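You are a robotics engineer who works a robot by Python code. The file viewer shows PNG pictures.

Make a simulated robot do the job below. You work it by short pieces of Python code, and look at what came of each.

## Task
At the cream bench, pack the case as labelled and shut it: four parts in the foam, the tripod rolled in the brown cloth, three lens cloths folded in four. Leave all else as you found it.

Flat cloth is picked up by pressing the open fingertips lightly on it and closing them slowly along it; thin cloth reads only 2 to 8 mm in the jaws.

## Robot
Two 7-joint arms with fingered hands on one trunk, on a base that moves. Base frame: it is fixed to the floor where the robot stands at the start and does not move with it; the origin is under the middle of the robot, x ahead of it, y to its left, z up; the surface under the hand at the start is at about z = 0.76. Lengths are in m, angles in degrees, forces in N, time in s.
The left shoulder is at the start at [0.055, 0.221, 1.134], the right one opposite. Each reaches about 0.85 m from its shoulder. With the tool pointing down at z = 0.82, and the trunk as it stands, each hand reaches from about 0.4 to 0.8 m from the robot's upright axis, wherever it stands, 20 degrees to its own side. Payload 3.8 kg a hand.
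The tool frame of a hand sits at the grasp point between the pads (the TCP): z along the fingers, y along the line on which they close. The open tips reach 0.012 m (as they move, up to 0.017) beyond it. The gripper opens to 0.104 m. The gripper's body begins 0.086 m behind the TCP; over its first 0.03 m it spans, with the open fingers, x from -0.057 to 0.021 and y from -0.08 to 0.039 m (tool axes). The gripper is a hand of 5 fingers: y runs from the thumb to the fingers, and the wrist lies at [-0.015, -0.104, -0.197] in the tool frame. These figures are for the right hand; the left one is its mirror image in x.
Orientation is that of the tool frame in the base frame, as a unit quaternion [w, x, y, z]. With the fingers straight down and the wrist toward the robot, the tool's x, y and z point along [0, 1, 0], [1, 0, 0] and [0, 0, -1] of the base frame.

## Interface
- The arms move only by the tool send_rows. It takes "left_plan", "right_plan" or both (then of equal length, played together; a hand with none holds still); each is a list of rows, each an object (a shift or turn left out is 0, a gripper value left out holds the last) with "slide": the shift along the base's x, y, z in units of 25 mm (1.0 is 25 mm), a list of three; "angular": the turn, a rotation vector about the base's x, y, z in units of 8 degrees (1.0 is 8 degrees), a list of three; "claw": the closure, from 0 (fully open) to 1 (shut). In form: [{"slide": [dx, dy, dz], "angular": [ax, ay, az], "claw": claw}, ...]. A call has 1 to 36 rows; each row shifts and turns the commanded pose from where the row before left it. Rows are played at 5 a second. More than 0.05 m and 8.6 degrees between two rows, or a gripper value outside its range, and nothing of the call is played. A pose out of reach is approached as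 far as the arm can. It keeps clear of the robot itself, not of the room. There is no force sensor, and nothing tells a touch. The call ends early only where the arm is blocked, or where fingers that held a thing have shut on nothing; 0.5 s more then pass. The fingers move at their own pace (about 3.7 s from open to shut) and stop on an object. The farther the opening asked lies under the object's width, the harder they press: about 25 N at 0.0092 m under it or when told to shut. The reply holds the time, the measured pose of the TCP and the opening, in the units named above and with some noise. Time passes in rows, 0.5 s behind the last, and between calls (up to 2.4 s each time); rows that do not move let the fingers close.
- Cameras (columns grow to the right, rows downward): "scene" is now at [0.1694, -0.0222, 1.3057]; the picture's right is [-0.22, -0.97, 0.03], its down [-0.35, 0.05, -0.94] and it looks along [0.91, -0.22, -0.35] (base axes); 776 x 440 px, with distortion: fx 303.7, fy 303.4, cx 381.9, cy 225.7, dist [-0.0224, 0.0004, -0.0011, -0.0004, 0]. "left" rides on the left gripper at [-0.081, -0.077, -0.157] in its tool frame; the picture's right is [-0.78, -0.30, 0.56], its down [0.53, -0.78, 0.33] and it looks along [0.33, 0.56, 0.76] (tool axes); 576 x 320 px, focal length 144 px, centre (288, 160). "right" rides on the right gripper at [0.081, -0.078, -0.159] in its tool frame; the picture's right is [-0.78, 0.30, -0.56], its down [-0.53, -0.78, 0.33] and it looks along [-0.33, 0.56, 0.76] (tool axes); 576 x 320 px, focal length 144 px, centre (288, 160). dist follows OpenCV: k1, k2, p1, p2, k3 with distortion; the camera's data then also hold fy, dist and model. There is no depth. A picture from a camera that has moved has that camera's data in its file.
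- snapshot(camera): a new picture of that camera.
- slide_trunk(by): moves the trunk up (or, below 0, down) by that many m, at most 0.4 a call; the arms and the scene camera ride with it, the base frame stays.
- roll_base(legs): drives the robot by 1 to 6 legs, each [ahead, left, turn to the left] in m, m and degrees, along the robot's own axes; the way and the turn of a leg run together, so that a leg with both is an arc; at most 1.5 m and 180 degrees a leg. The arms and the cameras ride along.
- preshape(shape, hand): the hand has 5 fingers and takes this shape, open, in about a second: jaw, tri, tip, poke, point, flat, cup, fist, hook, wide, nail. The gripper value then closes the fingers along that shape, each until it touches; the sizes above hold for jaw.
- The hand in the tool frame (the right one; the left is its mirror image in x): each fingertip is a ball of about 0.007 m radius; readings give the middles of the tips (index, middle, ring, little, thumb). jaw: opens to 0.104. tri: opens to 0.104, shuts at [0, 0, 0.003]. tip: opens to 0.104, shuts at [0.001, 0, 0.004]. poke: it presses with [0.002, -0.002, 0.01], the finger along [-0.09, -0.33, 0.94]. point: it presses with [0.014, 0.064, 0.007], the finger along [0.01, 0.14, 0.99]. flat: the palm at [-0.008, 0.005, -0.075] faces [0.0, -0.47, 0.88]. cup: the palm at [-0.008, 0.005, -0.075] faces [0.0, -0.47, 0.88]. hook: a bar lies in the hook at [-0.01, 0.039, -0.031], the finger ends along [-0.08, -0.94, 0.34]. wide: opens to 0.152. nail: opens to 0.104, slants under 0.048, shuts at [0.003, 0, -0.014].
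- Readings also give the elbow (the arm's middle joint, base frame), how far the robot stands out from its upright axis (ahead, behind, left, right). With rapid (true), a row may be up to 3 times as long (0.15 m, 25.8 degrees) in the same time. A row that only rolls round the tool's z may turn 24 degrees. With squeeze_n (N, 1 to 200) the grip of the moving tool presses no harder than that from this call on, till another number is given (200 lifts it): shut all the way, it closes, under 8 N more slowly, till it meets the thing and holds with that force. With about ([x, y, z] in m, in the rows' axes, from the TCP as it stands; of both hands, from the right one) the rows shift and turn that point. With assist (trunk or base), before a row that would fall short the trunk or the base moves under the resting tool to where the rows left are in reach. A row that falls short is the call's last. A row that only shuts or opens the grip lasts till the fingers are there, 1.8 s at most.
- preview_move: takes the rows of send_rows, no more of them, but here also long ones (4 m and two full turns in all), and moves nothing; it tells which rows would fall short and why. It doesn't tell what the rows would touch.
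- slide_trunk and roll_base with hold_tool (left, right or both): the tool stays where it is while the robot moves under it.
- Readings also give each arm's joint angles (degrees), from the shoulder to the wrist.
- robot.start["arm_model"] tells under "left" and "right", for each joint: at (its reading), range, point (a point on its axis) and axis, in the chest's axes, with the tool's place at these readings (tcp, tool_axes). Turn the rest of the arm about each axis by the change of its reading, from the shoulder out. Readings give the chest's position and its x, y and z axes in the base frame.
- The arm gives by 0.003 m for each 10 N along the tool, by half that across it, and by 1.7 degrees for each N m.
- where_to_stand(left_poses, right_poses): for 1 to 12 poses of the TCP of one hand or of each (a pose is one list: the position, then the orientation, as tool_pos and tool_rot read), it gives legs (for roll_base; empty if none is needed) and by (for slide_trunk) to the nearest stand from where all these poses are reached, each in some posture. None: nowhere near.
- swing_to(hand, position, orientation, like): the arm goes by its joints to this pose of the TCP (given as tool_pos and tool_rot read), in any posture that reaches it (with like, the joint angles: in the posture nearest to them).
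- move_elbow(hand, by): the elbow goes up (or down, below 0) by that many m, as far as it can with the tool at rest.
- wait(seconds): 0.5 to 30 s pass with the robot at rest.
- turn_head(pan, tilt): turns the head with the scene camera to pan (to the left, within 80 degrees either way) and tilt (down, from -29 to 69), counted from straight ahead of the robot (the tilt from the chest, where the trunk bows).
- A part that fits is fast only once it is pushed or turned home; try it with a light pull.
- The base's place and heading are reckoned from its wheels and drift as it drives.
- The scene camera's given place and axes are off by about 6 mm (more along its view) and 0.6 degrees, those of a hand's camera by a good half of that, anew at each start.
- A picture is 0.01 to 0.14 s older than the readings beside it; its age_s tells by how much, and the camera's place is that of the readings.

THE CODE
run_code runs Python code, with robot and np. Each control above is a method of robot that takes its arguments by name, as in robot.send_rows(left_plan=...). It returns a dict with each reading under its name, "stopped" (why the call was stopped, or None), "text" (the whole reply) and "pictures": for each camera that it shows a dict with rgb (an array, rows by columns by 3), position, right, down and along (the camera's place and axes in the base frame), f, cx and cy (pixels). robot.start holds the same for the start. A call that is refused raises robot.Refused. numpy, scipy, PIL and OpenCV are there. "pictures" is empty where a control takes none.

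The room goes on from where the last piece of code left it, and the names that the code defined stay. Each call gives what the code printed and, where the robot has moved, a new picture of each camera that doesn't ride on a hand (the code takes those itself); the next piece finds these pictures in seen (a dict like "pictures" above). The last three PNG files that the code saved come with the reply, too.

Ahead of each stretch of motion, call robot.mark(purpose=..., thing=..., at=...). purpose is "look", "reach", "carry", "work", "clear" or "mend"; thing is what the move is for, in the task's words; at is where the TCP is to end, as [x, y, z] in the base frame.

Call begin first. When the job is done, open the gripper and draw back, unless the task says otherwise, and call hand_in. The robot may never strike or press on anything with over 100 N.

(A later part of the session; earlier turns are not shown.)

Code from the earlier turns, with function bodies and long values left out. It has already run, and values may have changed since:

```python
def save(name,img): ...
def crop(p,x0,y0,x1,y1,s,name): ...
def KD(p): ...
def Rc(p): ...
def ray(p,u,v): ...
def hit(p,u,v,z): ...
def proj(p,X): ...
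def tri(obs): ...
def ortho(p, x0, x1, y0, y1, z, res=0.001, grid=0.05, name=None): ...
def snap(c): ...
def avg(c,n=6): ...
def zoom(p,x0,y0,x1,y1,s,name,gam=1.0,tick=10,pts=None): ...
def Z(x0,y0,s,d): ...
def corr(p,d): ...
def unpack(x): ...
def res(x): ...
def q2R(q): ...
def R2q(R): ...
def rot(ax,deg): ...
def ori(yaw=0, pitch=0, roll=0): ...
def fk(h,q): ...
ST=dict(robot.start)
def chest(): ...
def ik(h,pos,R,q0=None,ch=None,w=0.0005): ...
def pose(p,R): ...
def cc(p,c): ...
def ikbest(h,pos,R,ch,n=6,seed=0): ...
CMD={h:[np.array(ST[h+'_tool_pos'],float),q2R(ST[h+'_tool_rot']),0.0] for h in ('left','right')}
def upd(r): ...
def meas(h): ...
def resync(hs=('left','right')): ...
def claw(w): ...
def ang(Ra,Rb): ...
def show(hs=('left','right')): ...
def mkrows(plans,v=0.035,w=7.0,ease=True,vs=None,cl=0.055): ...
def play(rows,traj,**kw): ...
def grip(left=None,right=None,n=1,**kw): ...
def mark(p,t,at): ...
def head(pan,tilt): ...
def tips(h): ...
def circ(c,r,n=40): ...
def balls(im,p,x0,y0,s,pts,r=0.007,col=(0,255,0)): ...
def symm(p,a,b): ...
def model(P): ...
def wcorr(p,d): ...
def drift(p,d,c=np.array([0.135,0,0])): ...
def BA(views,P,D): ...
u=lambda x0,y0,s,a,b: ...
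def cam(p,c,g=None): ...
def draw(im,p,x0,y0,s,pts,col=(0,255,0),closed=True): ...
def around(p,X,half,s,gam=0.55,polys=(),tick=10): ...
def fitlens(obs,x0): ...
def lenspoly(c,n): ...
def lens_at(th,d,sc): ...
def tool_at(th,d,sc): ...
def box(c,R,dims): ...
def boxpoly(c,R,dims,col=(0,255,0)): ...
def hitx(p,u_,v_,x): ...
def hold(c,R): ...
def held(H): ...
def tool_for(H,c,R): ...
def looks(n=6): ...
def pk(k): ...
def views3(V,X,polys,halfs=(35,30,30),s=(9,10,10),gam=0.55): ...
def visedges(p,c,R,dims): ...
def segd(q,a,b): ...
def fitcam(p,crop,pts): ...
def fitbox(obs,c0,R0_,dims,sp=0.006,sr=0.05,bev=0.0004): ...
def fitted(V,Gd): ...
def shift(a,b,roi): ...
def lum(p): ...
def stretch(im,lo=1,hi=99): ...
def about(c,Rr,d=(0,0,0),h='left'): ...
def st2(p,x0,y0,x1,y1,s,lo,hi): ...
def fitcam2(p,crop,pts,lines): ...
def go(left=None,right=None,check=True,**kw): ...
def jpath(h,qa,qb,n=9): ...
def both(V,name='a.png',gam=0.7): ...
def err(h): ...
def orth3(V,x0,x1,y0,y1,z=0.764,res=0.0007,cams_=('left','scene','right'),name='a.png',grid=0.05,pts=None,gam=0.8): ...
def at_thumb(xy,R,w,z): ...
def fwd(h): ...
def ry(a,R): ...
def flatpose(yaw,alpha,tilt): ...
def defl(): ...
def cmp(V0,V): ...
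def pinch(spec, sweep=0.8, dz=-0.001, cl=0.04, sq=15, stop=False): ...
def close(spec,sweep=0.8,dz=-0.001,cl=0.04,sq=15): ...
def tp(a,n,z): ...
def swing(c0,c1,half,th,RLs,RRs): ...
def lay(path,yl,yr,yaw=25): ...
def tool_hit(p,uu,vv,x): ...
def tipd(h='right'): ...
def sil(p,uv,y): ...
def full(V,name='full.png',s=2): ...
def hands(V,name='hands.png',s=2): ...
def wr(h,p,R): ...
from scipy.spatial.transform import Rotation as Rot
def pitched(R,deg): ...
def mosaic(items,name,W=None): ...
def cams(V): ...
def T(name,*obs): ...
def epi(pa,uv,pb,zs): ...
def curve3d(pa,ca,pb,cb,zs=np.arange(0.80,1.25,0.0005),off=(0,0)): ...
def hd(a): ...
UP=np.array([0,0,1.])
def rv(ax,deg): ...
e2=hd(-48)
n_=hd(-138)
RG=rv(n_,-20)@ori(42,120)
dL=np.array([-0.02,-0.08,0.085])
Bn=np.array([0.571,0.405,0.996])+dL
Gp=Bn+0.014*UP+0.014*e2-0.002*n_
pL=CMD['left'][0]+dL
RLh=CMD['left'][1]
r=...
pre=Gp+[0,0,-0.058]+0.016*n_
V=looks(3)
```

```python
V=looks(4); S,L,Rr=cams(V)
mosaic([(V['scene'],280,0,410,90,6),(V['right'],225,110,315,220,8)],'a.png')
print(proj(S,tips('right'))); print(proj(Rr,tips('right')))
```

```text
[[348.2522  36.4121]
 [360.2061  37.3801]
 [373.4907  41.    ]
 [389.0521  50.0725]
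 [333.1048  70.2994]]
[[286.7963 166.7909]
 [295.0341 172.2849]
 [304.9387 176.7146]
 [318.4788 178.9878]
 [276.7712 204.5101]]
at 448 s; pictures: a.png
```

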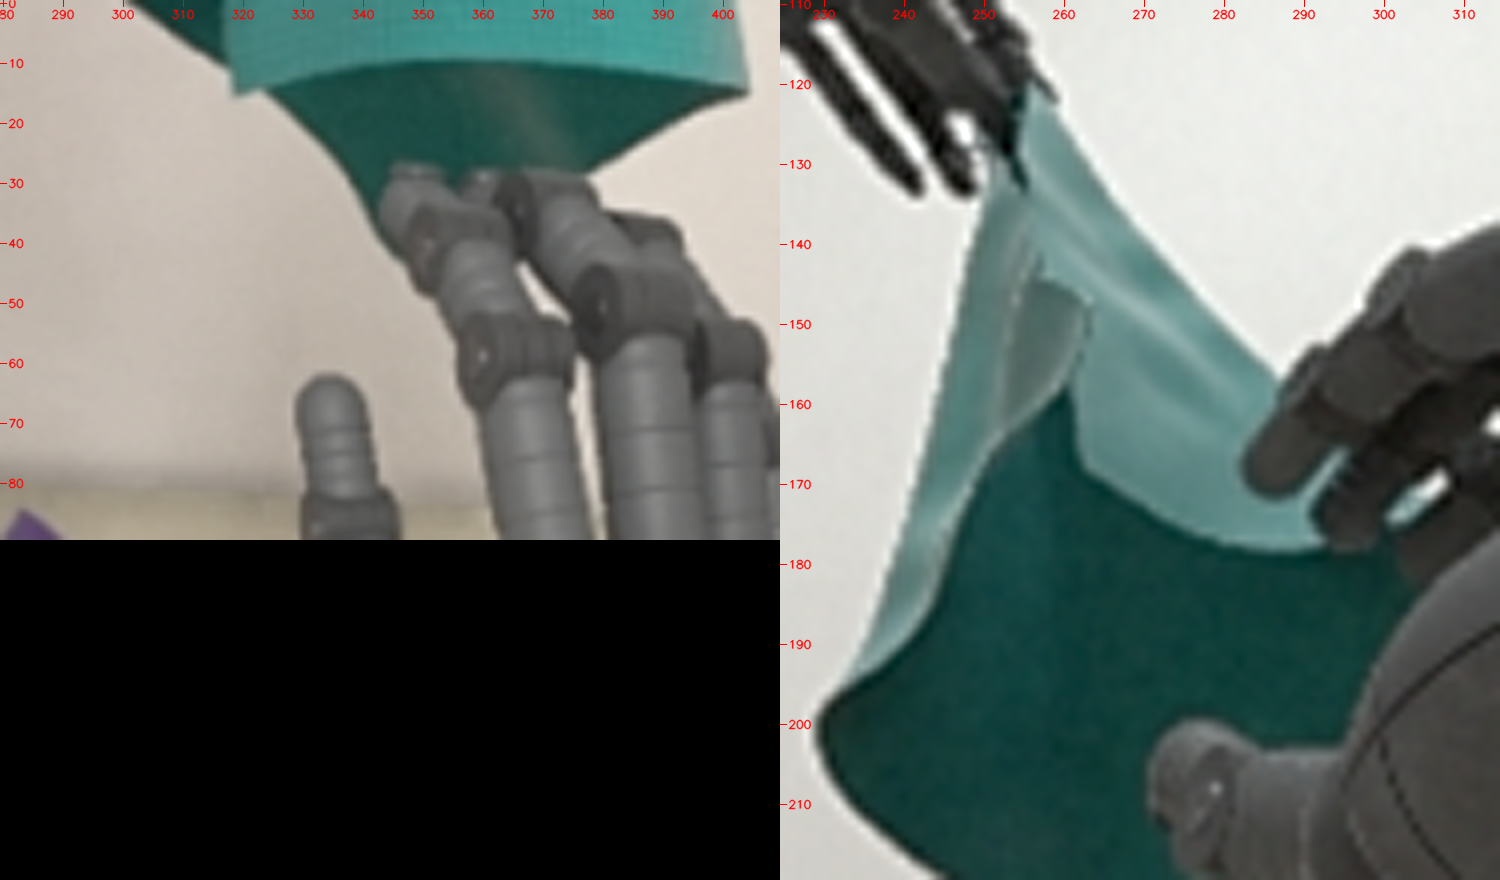

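```python
B=T('B',(S,317.5,18.8),(Rr,262.3,167.8))
E=curve3d(S,[(317.5,18.8),(329,15.5),(340,13.6),(355,12.6)],Rr,[(262.3,167.8),(268,172),(275,176.3),(283,178.3),(292,178.3),(300,176)])
print(E)
print(meas('right')[0])
```

```text
B [0.5507 0.3283 1.078 ] [[-0.6, -0.1], [0.4, 0.0]]
[[0.5515 0.328  1.0775 0.0209]
 [0.5642 0.3186 1.0755 0.0975]
 [0.5739 0.3087 1.0735 0.169 ]
 [0.581  0.2931 1.072  0.0108]]
[0.55   0.3047 1.0382]
at 448 s; pictures: none, as the robot has not moved
```

```python
Gp=np.array([0.5625,0.3205,1.089])
go(right=[(Gp+[-0.001,-0.002,-0.025],RG,claw(0.04)),(Gp,RG,claw(0.036)),(Gp,RG,1)],v=0.012,cl=0.07,squeeze_n=15)
show()
V=looks(3); S,L,Rr=cams(V)
mosaic([(V['scene'],280,0,410,90,6),(V['right'],225,110,325,220,8)],'a.png')
```

```text
t 451.5 stopped None
left [0.6008 0.3189 1.2947] err [ 0.8 -1.1 -0.3] ang 0.4 open 0.0035 q [82.2, 51.8, -29.9, 115.7, 67.0, -55.7, 23.5] elb [0.305, 0.6409, 1.1009]
right [0.5628 0.3196 1.0888] err [ 0.3 -0.9 -0.2] ang 0.1 open 0.0097 q [28.6, -5.3, -49.2, 85.3, 37.2, 59.5, -14.5] elb [0.2298, 0.027, 0.867]
at 452 s; pictures: scene, a.png
```

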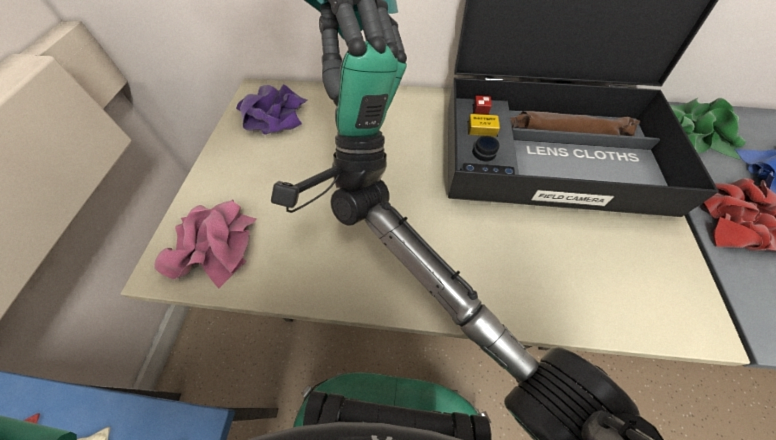

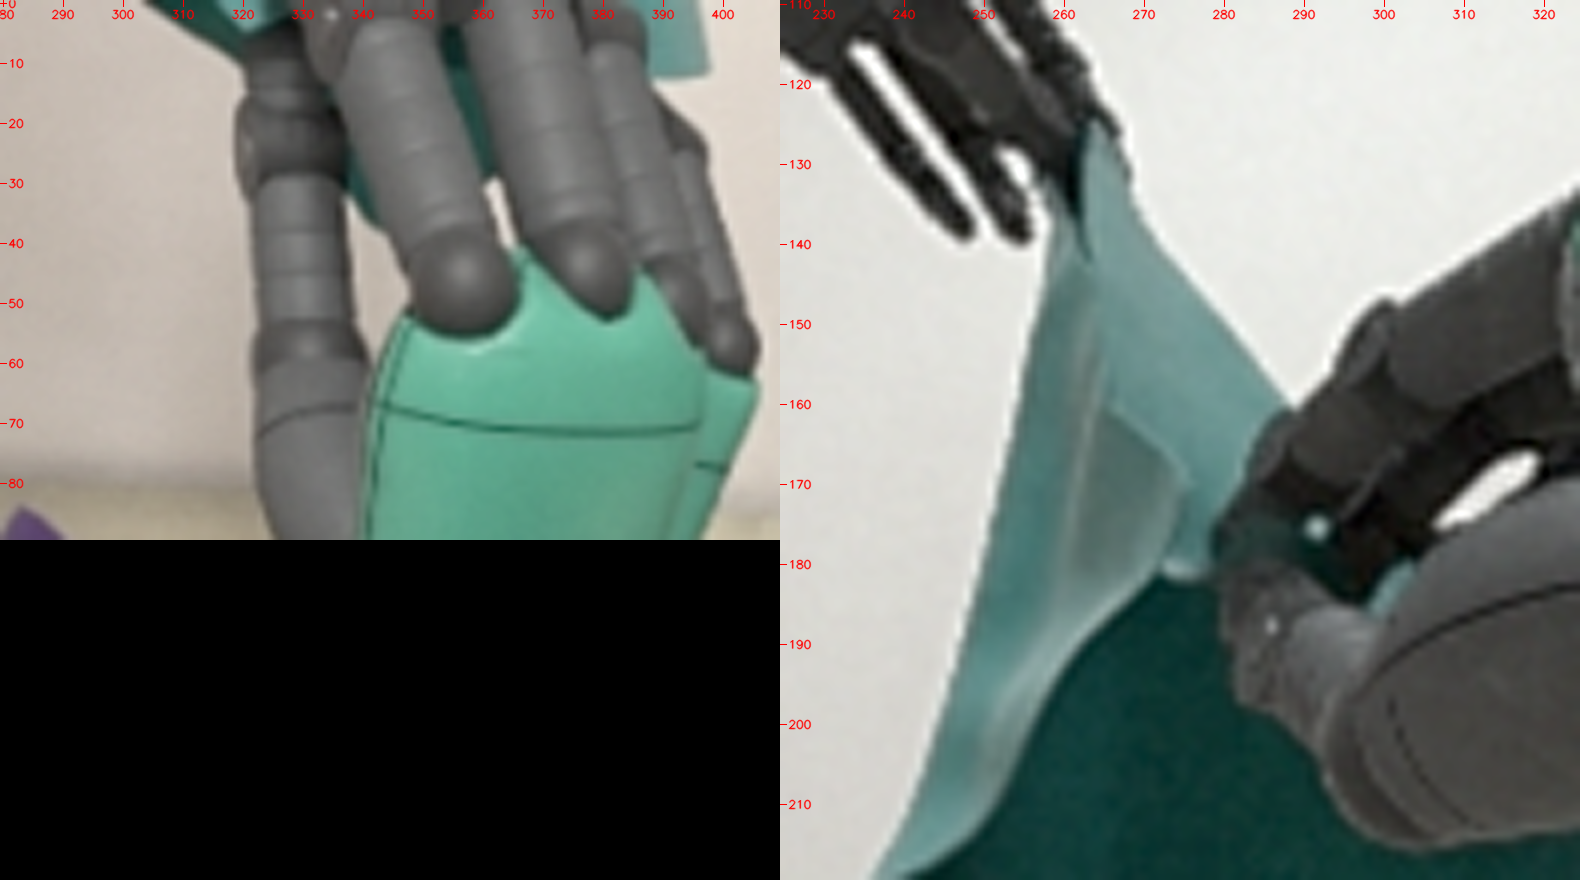

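```python
grip(right=1,squeeze_n=15)
show(['right'])
V=looks(3); S,L,Rr=cams(V)
mosaic([(V['left'],280,165,440,320,5),(V['right'],245,130,325,220,9)],'a.png')
print(np.linalg.norm(meas('left')[0]-meas('right')[0]))
```

```text
t 453.5 stopped None
right [0.5628 0.3196 1.0888] err [ 0.3 -0.9 -0.2] ang 0.1 open 0.0039 q [28.7, -5.3, -49.2, 85.3, 37.2, 59.5, -14.5] elb [0.2298, 0.027, 0.867]
0.20937836564459086
at 454 s; pictures: scene, a.png
```

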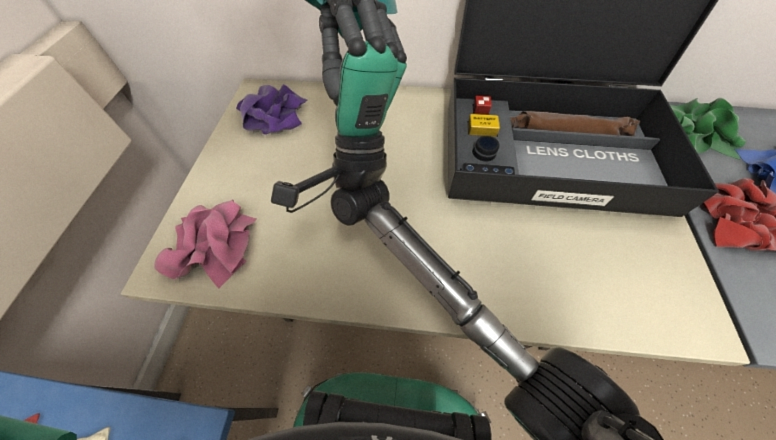

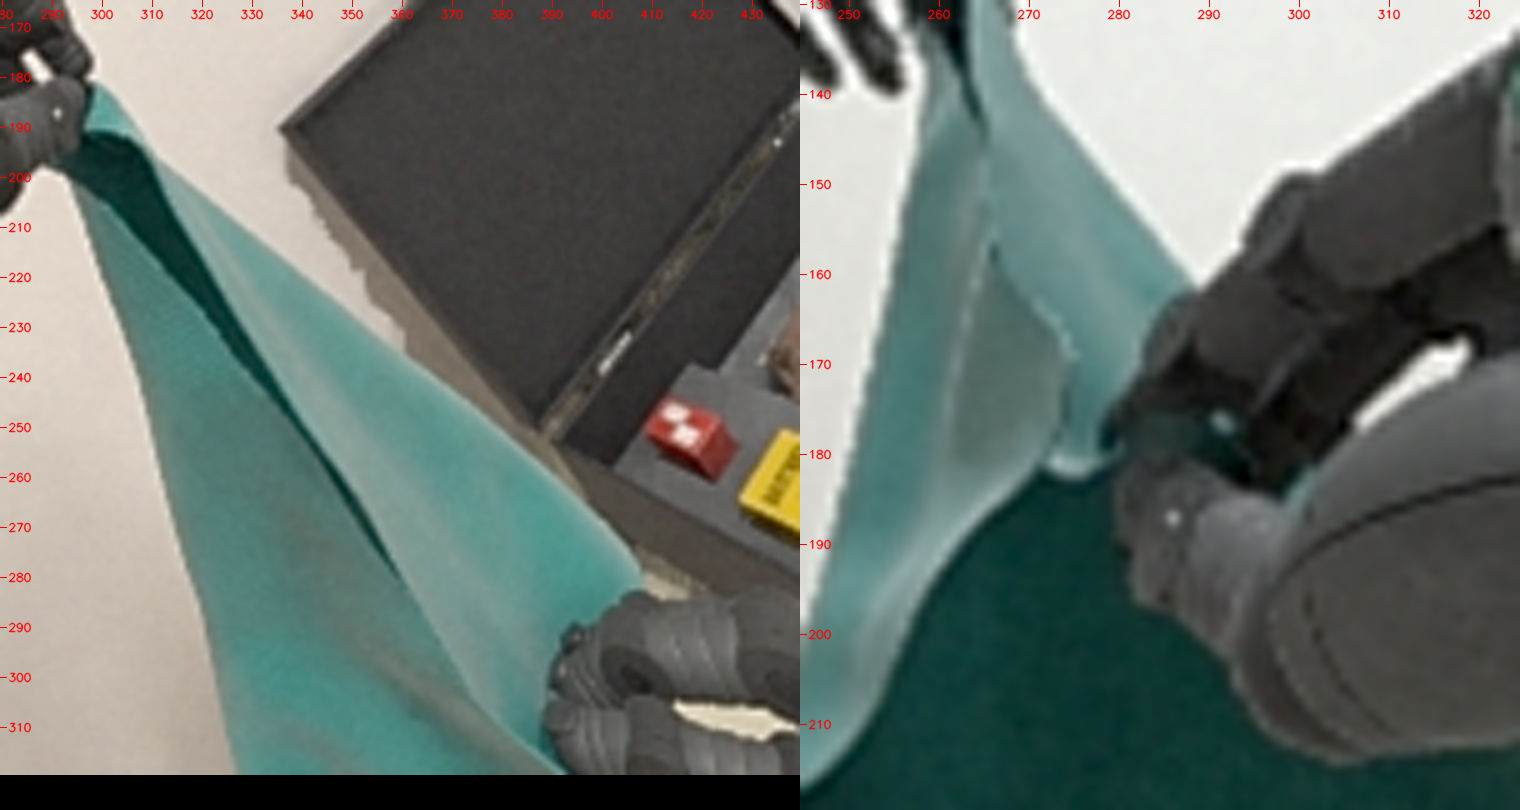

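```python
from scipy.spatial.transform import Slerp
def slerp(A,B_,t): return Slerp([0,1],Rot.from_matrix([A,B_]))(t).as_matrix()
def spread(c1,half,RL1,RR1,head_=0,n=5):
    pl,pr=CMD['left'][0].copy(),CMD['right'][0].copy(); c0=(pl+pr)/2; h0=np.linalg.norm(pl-pr)/2; u0=(pl-pr)/(2*h0); u1=hd(90+head_)
    WL=[];WR=[]
    for t in np.linspace(0,1,n+1)[1:]:
        a=np.arccos(u0@u1); uu=(np.sin((1-t)*a)*u0+np.sin(t*a)*u1)/np.sin(a)
        c=c0+(np.array(c1)-c0)*t; hh=h0+(half-h0)*t-0.003*np.sin(np.pi*t)
        WL.append((c+hh*uu,slerp(CMD['left'][1],RL1,t),1)); WR.append((c-hh*uu,slerp(CMD['right'][1],RR1,t),1))
    return WL,WR
WL,WR=spread([0.50,0.32,1.04],0.103,ori(-35,15),ori(50,20))
mark('work','lens cloth (teal)',WL[-1][0].tolist())
go(left=WL,right=WR,v=0.025,w=7)
show()
V=looks(3); full(V); hands(V)
```

```text
t 457.2 stopped None
left [0.5007 0.4214 1.0401] err [ 0.7 -1.6  0.1] ang 0.1 open 0.0035 q [50.8, 96.5, -28.8, 134.2, 96.1, -44.4, 8.4] elb [0.12, 0.712, 1.1639]
right [0.4995 0.2164 1.0402] err [-0.5 -0.6  0.2] ang 0.4 open 0.0039 q [45.6, 14.3, -25.9, 131.3, 42.8, -92.2, 8.9] elb [0.3081, -0.081, 0.919]
at 457 s; pictures: scene, full.png, hands.png
```

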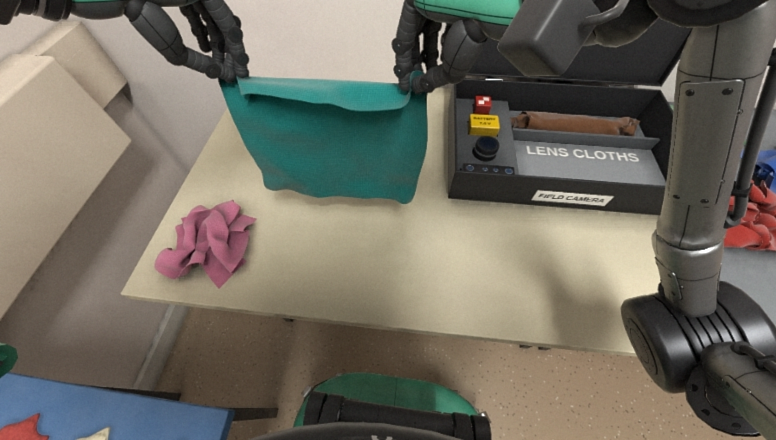

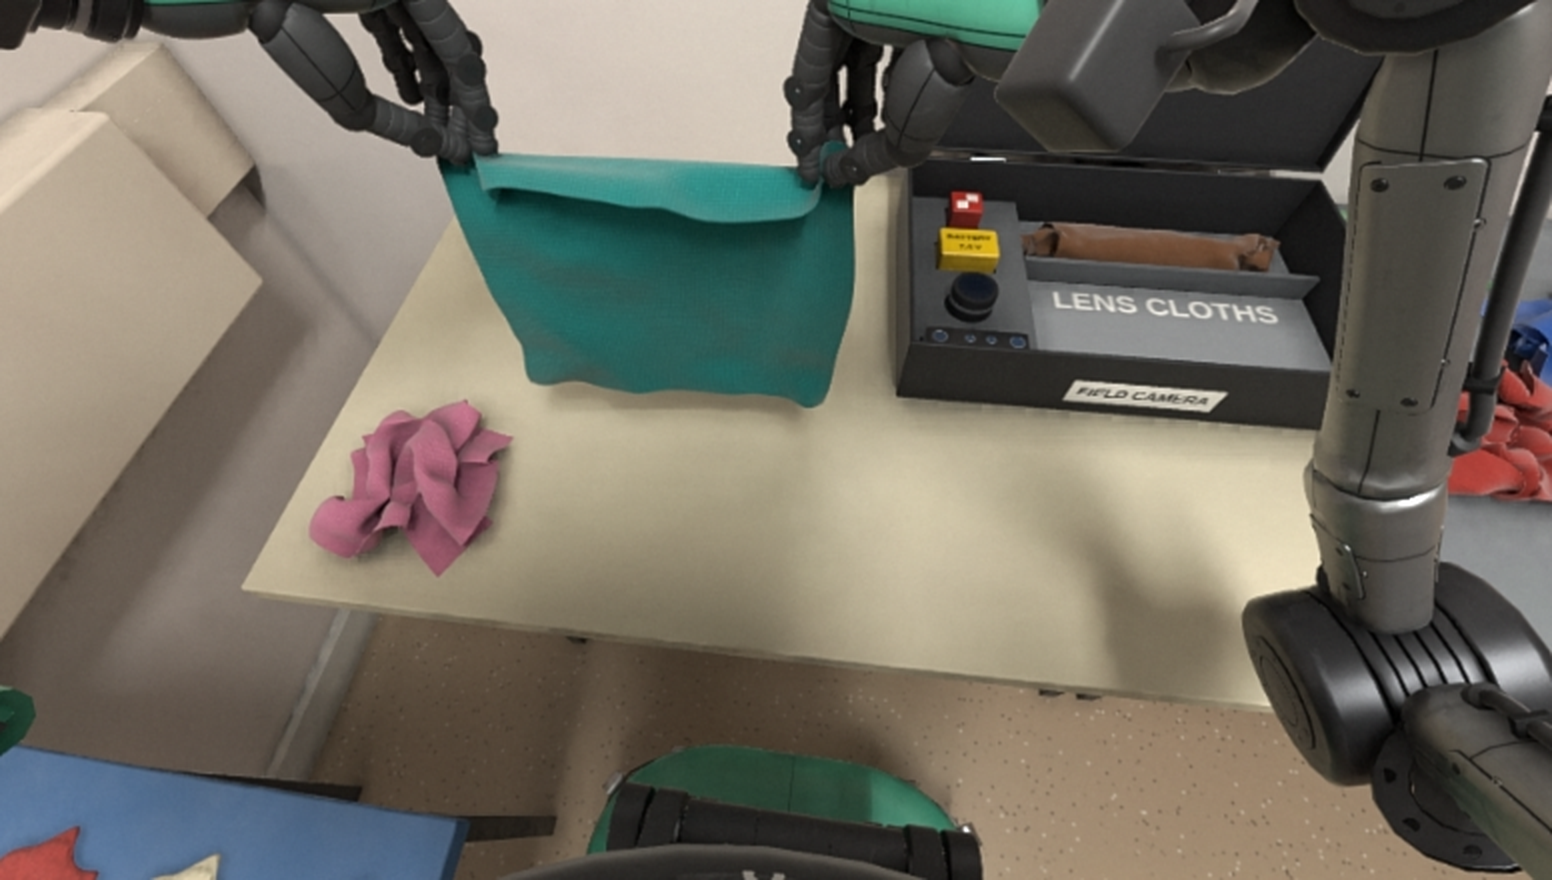

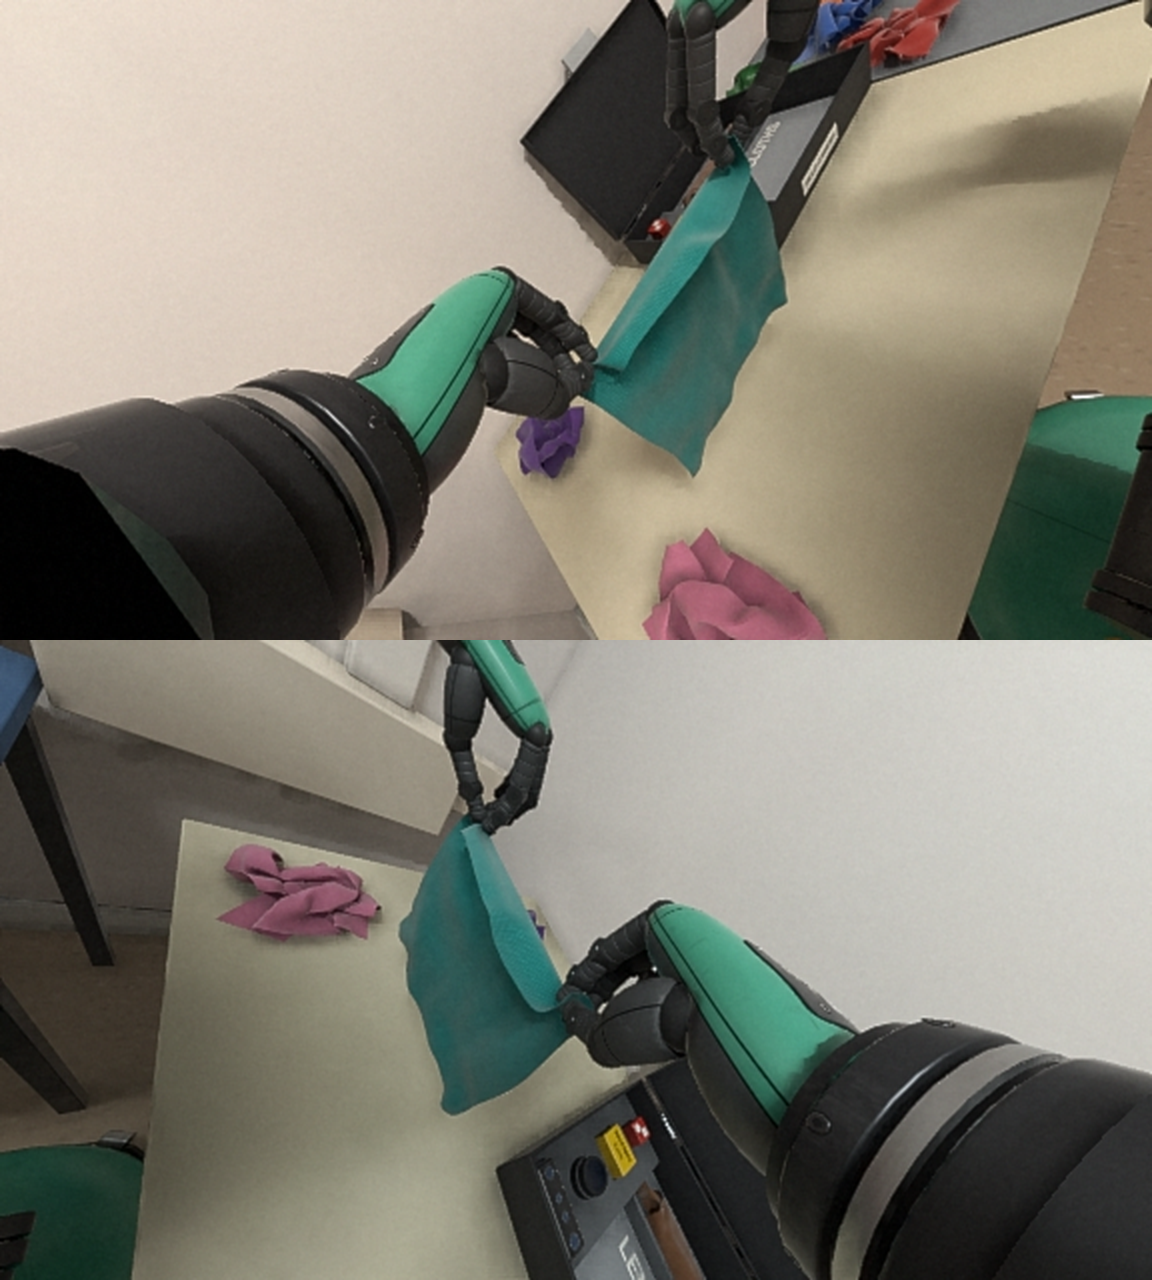

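```python
V=looks(5); S,L,Rr=cams(V)
mosaic([(V['scene'],210,60,440,220,5)],'a.png')
mosaic([(V['left'],285,55,405,250,5),(V['right'],190,80,310,250,6)],'b.png')
```

```text
at 459 s; pictures: a.png, b.png
```

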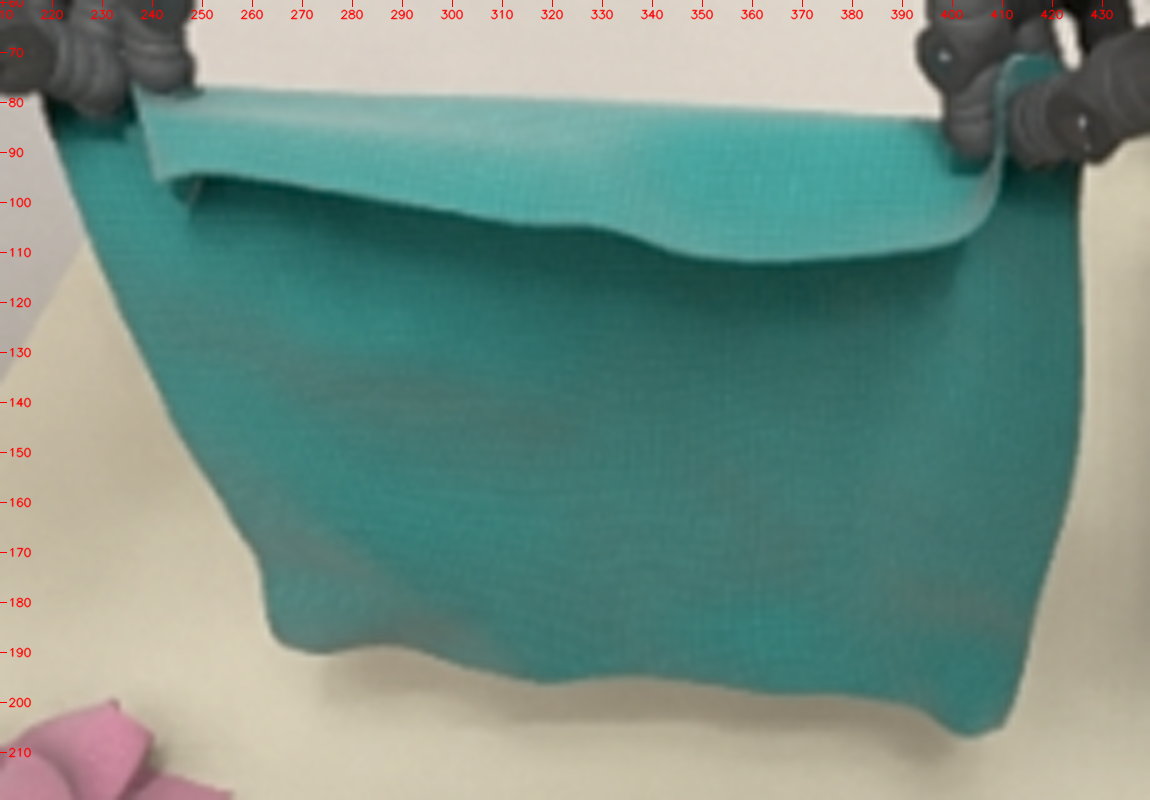

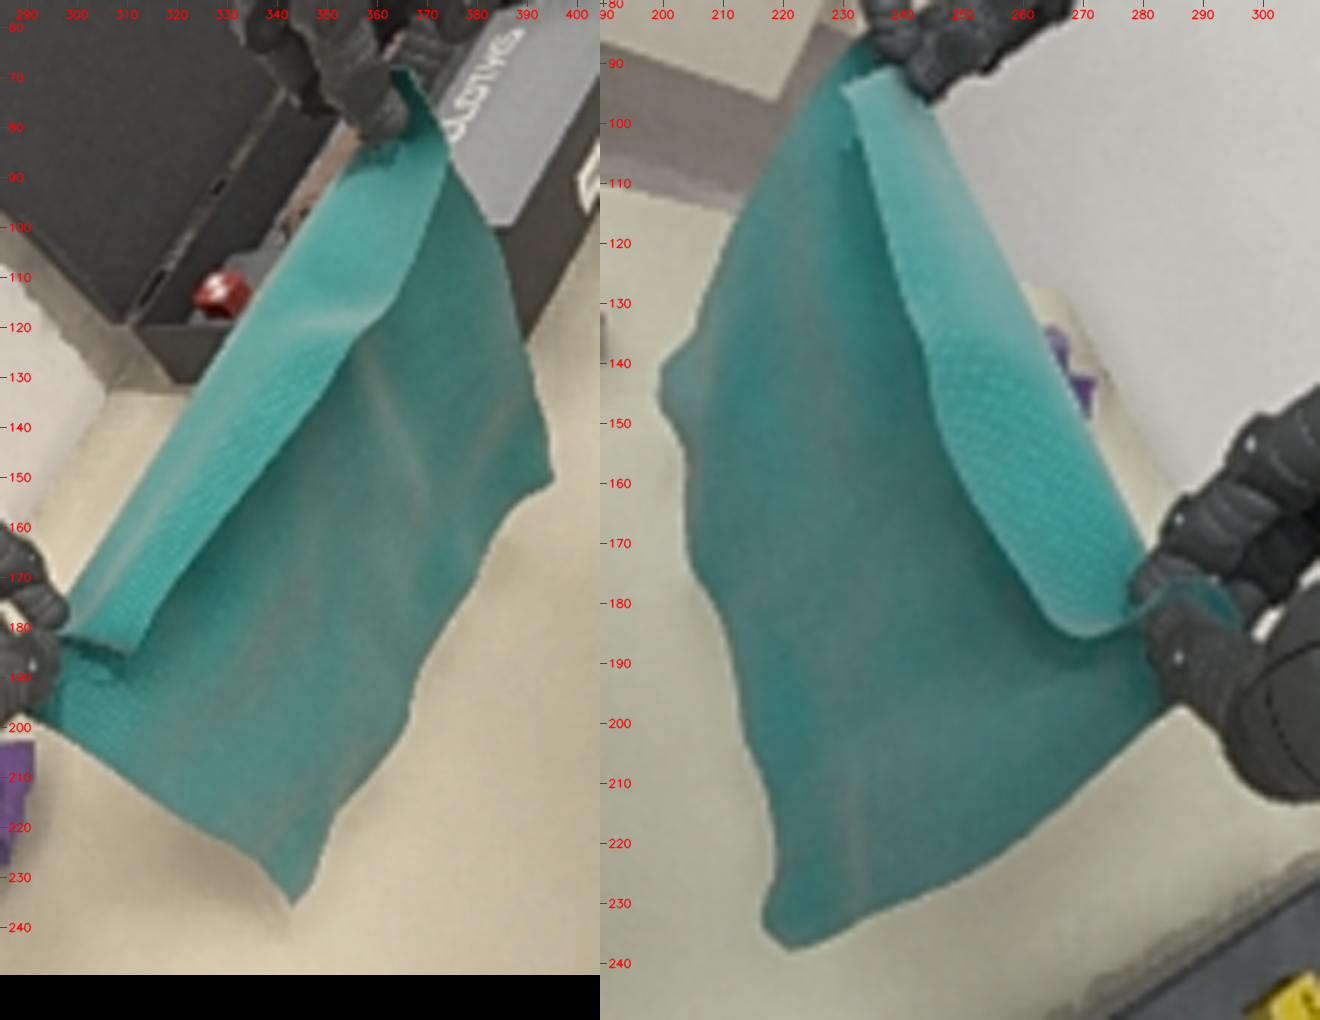

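```python
Cc=T('C',(S,264.5,188),(L,343.5,235),(Rr,199.5,143))
Dd=T('D',(S,408,205),(L,395,150),(Rr,220,237))
T('mid',(S,320,196),(L,366,198),(Rr,204.5,172))
print(np.linalg.norm(Cc-Dd))
print(curve3d(S,[(426,100),(426,120),(426,140),(424,160),(418,180),(413,200)],L,[(374,86),(380,97),(385,105),(390,124),(393,138),(395,150)]))
print(curve3d(S,[(222,90),(232,118),(245,146),(261,170),(263,185)],Rr,[(232,87),(225,95),(214,113),(205,135),(199.5,142)]))
```

```text
C [0.4902 0.448  0.847 ] [[0.8, -0.2], [-0.5, -0.0], [-0.6, -0.2]]
D [0.4931 0.2137 0.8289] [[-0.3, 1.7], [-1.0, -0.8], [-0.1, -0.4]]
mid [0.4852 0.3558 0.8485] [[-1.0, -1.1], [0.4, 0.2], [-0.1, 0.8]]
0.2350628283503713
[[0.506  0.2043 1.019  8.0871]
 [0.5004 0.2017 0.9965 0.1692]
 [0.4973 0.1987 0.969  0.034 ]
 [0.4954 0.1979 0.936  0.0423]
 [0.4933 0.2025 0.897  0.0623]
 [0.4941 0.2064 0.847  0.0764]]
[[0.4943 0.4379 1.0235 0.0827]
 [0.4909 0.4413 0.9865 0.0254]
 [0.4904 0.4438 0.9395 0.0455]
 [0.4909 0.4392 0.8905 0.0492]
 [0.4931 0.4518 0.85   0.0042]]
at 459 s; pictures: none, as the robot has not moved
```

```python
def lay2(pts,yc=0.32,half=0.104,yl=-35,yr=50,dzl=0,dzr=0,dxl=0,dxr=0):
    WL=[(np.array([x+dxl,yc+half,z+dzl]),ori(yl,pt),1) for x,z,pt in pts]
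    WR=[(np.array([x+dxr,yc-half,z+dzr]),ori(yr,pt),1) for x,z,pt in pts]
    return WL,WR
WL,WR=lay2([(0.492,0.995,12),(0.52,0.965,14),(0.60,0.912,22),(0.675,0.852,30)],dzl=-0.004,dzr=0.004)
mark('work','lens cloth (teal)',WL[-1][0].tolist())
go(left=WL,right=WR,v=0.025,w=7)
show()
V=looks(4); full(V); orth3(V,0.42,0.76,0.16,0.50,z=0.764,res=0.0006,name='a.png')
```

```text
t 461.8 stopped None
left [0.6754 0.422  0.8483] err [ 0.4 -2.   0.3] ang 0.1 open 0.0035 q [40.4, 57.9, -41.6, 94.9, 87.9, -22.2, -27.7] elb [0.2221, 0.6572, 0.997]
right [0.6745 0.2151 0.8562] err [-0.5 -0.9  0.2] ang 0.2 open 0.0039 q [38.0, 14.1, -27.6, 89.4, 53.9, -46.8, -29.0] elb [0.2772, -0.0803, 0.8942]
at 462 s; pictures: scene, full.png, a.png
```

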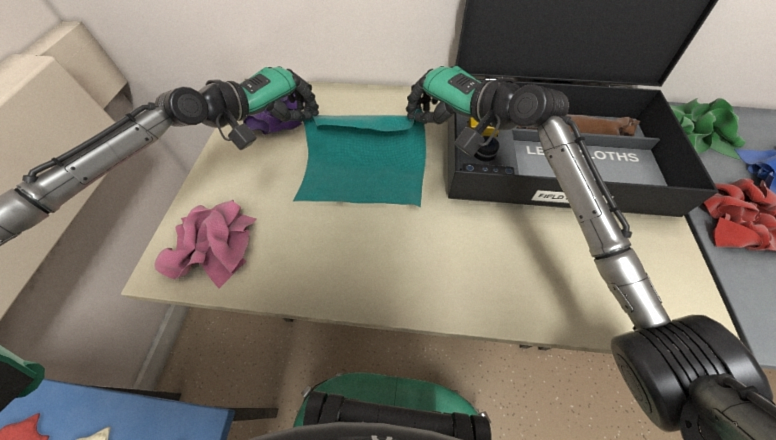

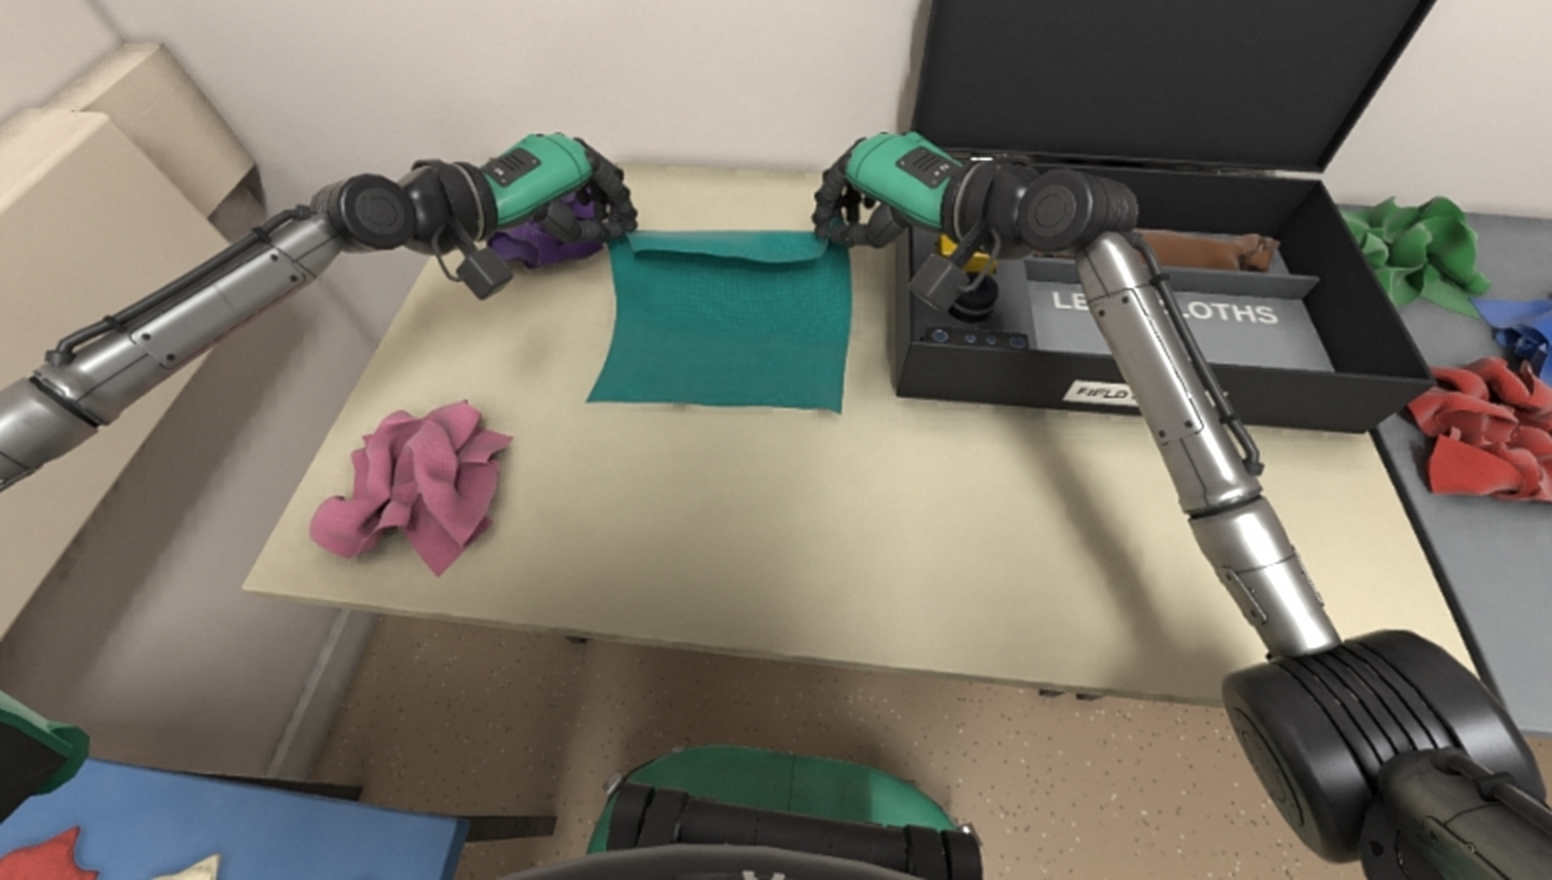

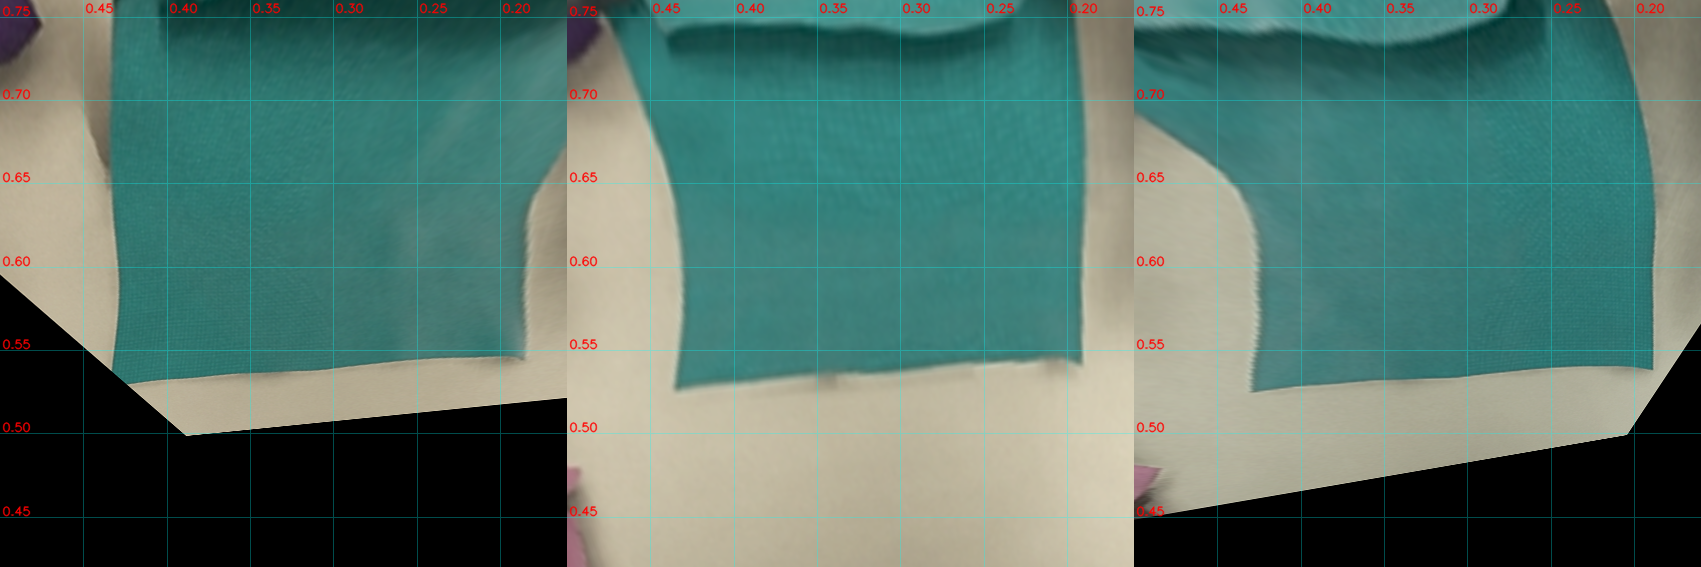

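```python
def W2(lst):
    WL=[(np.array([xl,yl,z]),ori(-35,pt),1) for xl,yl,xr,yr,z,pt in lst]
    WR=[(np.array([xr,yr,z]),ori(50,pt),1) for xl,yl,xr,yr,z,pt in lst]
    return WL,WR
WL,WR=W2([(0.632,0.421,0.638,0.212,0.850,32),(0.575,0.419,0.584,0.210,0.828,33),(0.532,0.418,0.542,0.208,0.797,33),(0.551,0.418,0.560,0.208,0.781,31)])
mark('work','lens cloth (teal)',WL[-1][0].tolist())
go(left=WL,right=WR,v=0.016,w=7)
show()
V=looks(4); hands(V); orth3(V,0.46,0.72,0.15,0.48,z=0.768,res=0.0006,name='a.png')
```

```text
t 464.9 stopped None
left [0.5518 0.4155 0.7808] err [ 0.8 -2.5 -0.2] ang 0.2 open 0.0035 q [10.9, 71.0, -34.4, 113.0, 67.5, -2.3, -9.6] elb [0.1411, 0.69, 1.0231]
right [0.56   0.2075 0.7815] err [ 0.  -0.5  0.5] ang 0.4 open 0.0039 q [14.2, 21.5, -28.0, 107.6, 49.4, -36.9, -29.4] elb [0.167, -0.117, 0.86]
at 465 s; pictures: scene, hands.png, a.png
```

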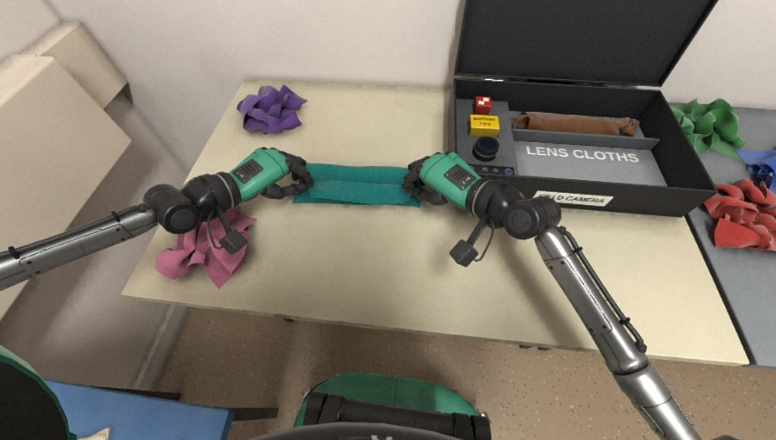

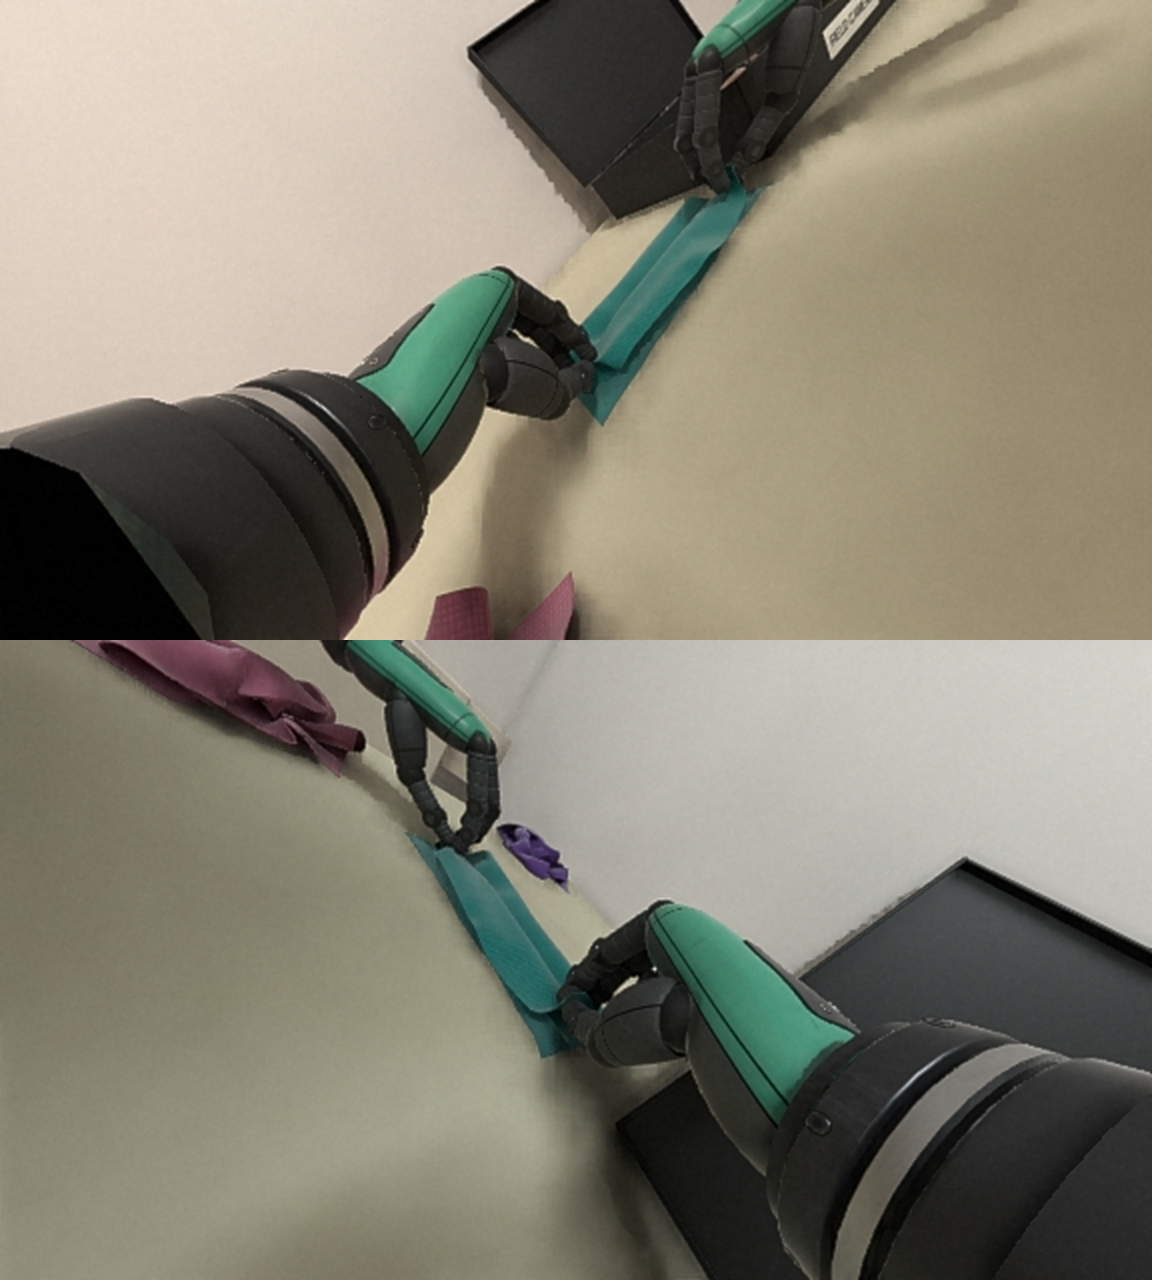

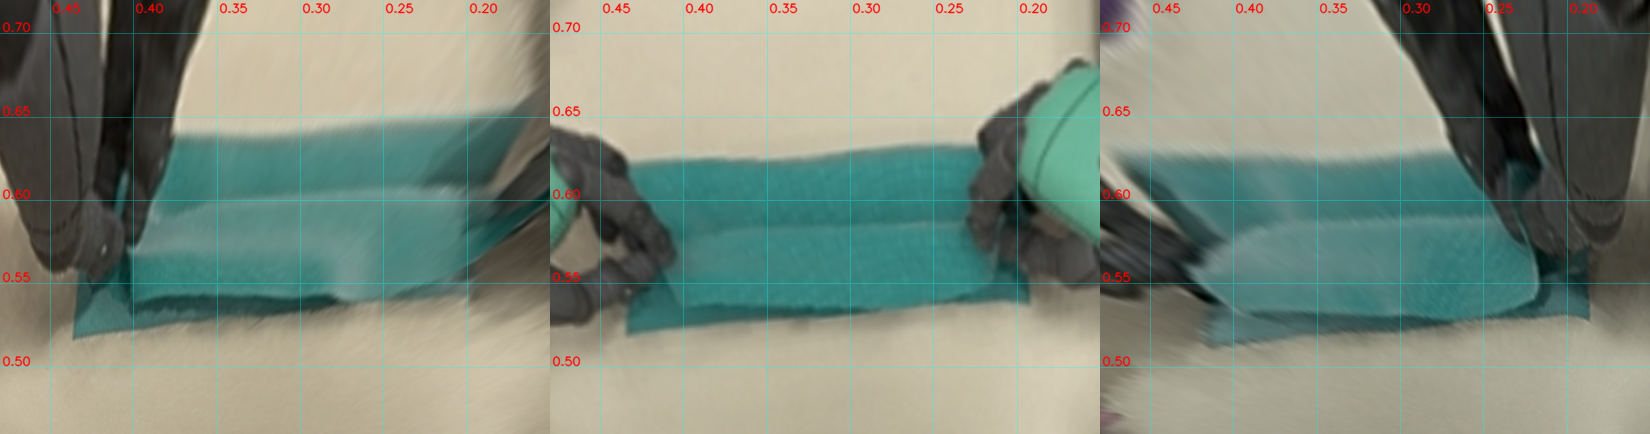

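```python
def release2(w=0.036,back=0.05,shift=(0,0,0),extra=None):
    W={}
    for h in ['left','right']:
        p,R,_=CMD[h]; p=p+np.array(shift); 
        p1=p+R[:,1]*(w-0.004)/2*0.8
        out=R[:,1].copy(); out[2]=0; out/=np.linalg.norm(out)
        p2=p1-out*0.03+[0,0,0.008]
        p3=p2-out*0.015+[0,0,back]
        W[h]=[(p,R,1),(p1,R,claw(w)),(p2,R,claw(w)),(p3,R,claw(w))]
    return W
W=release2(shift=(-0.004,0,-0.002))
mark('clear','lens cloth (teal)',W['left'][-1][0].tolist())
go(left=W['left'],right=W['right'],v=0.016,cl=0.07)
show()
V=looks(4); mosaic([(V['scene'],270,140,450,230,7)],'b.png'); orth3(V,0.46,0.72,0.15,0.48,z=0.766,res=0.0006,name='a.png')
```

```text
t 467.9 stopped None
left [0.5195 0.4358 0.8438] err [ 0.4 -1.7  0.2] ang 0.3 open 0.0351 q [-33.7, 81.0, 12.7, 125.1, 69.1, -2.1, -3.2] elb [0.1068, 0.7091, 1.084]
right [0.5341 0.181  0.8438] err [-0.  -0.9  0.2] ang 0.3 open 0.0343 q [10.9, 25.6, -21.9, 121.5, 47.7, -45.7, -21.4] elb [0.152, -0.139, 0.8661]
at 468 s; pictures: scene, b.png, a.png
```

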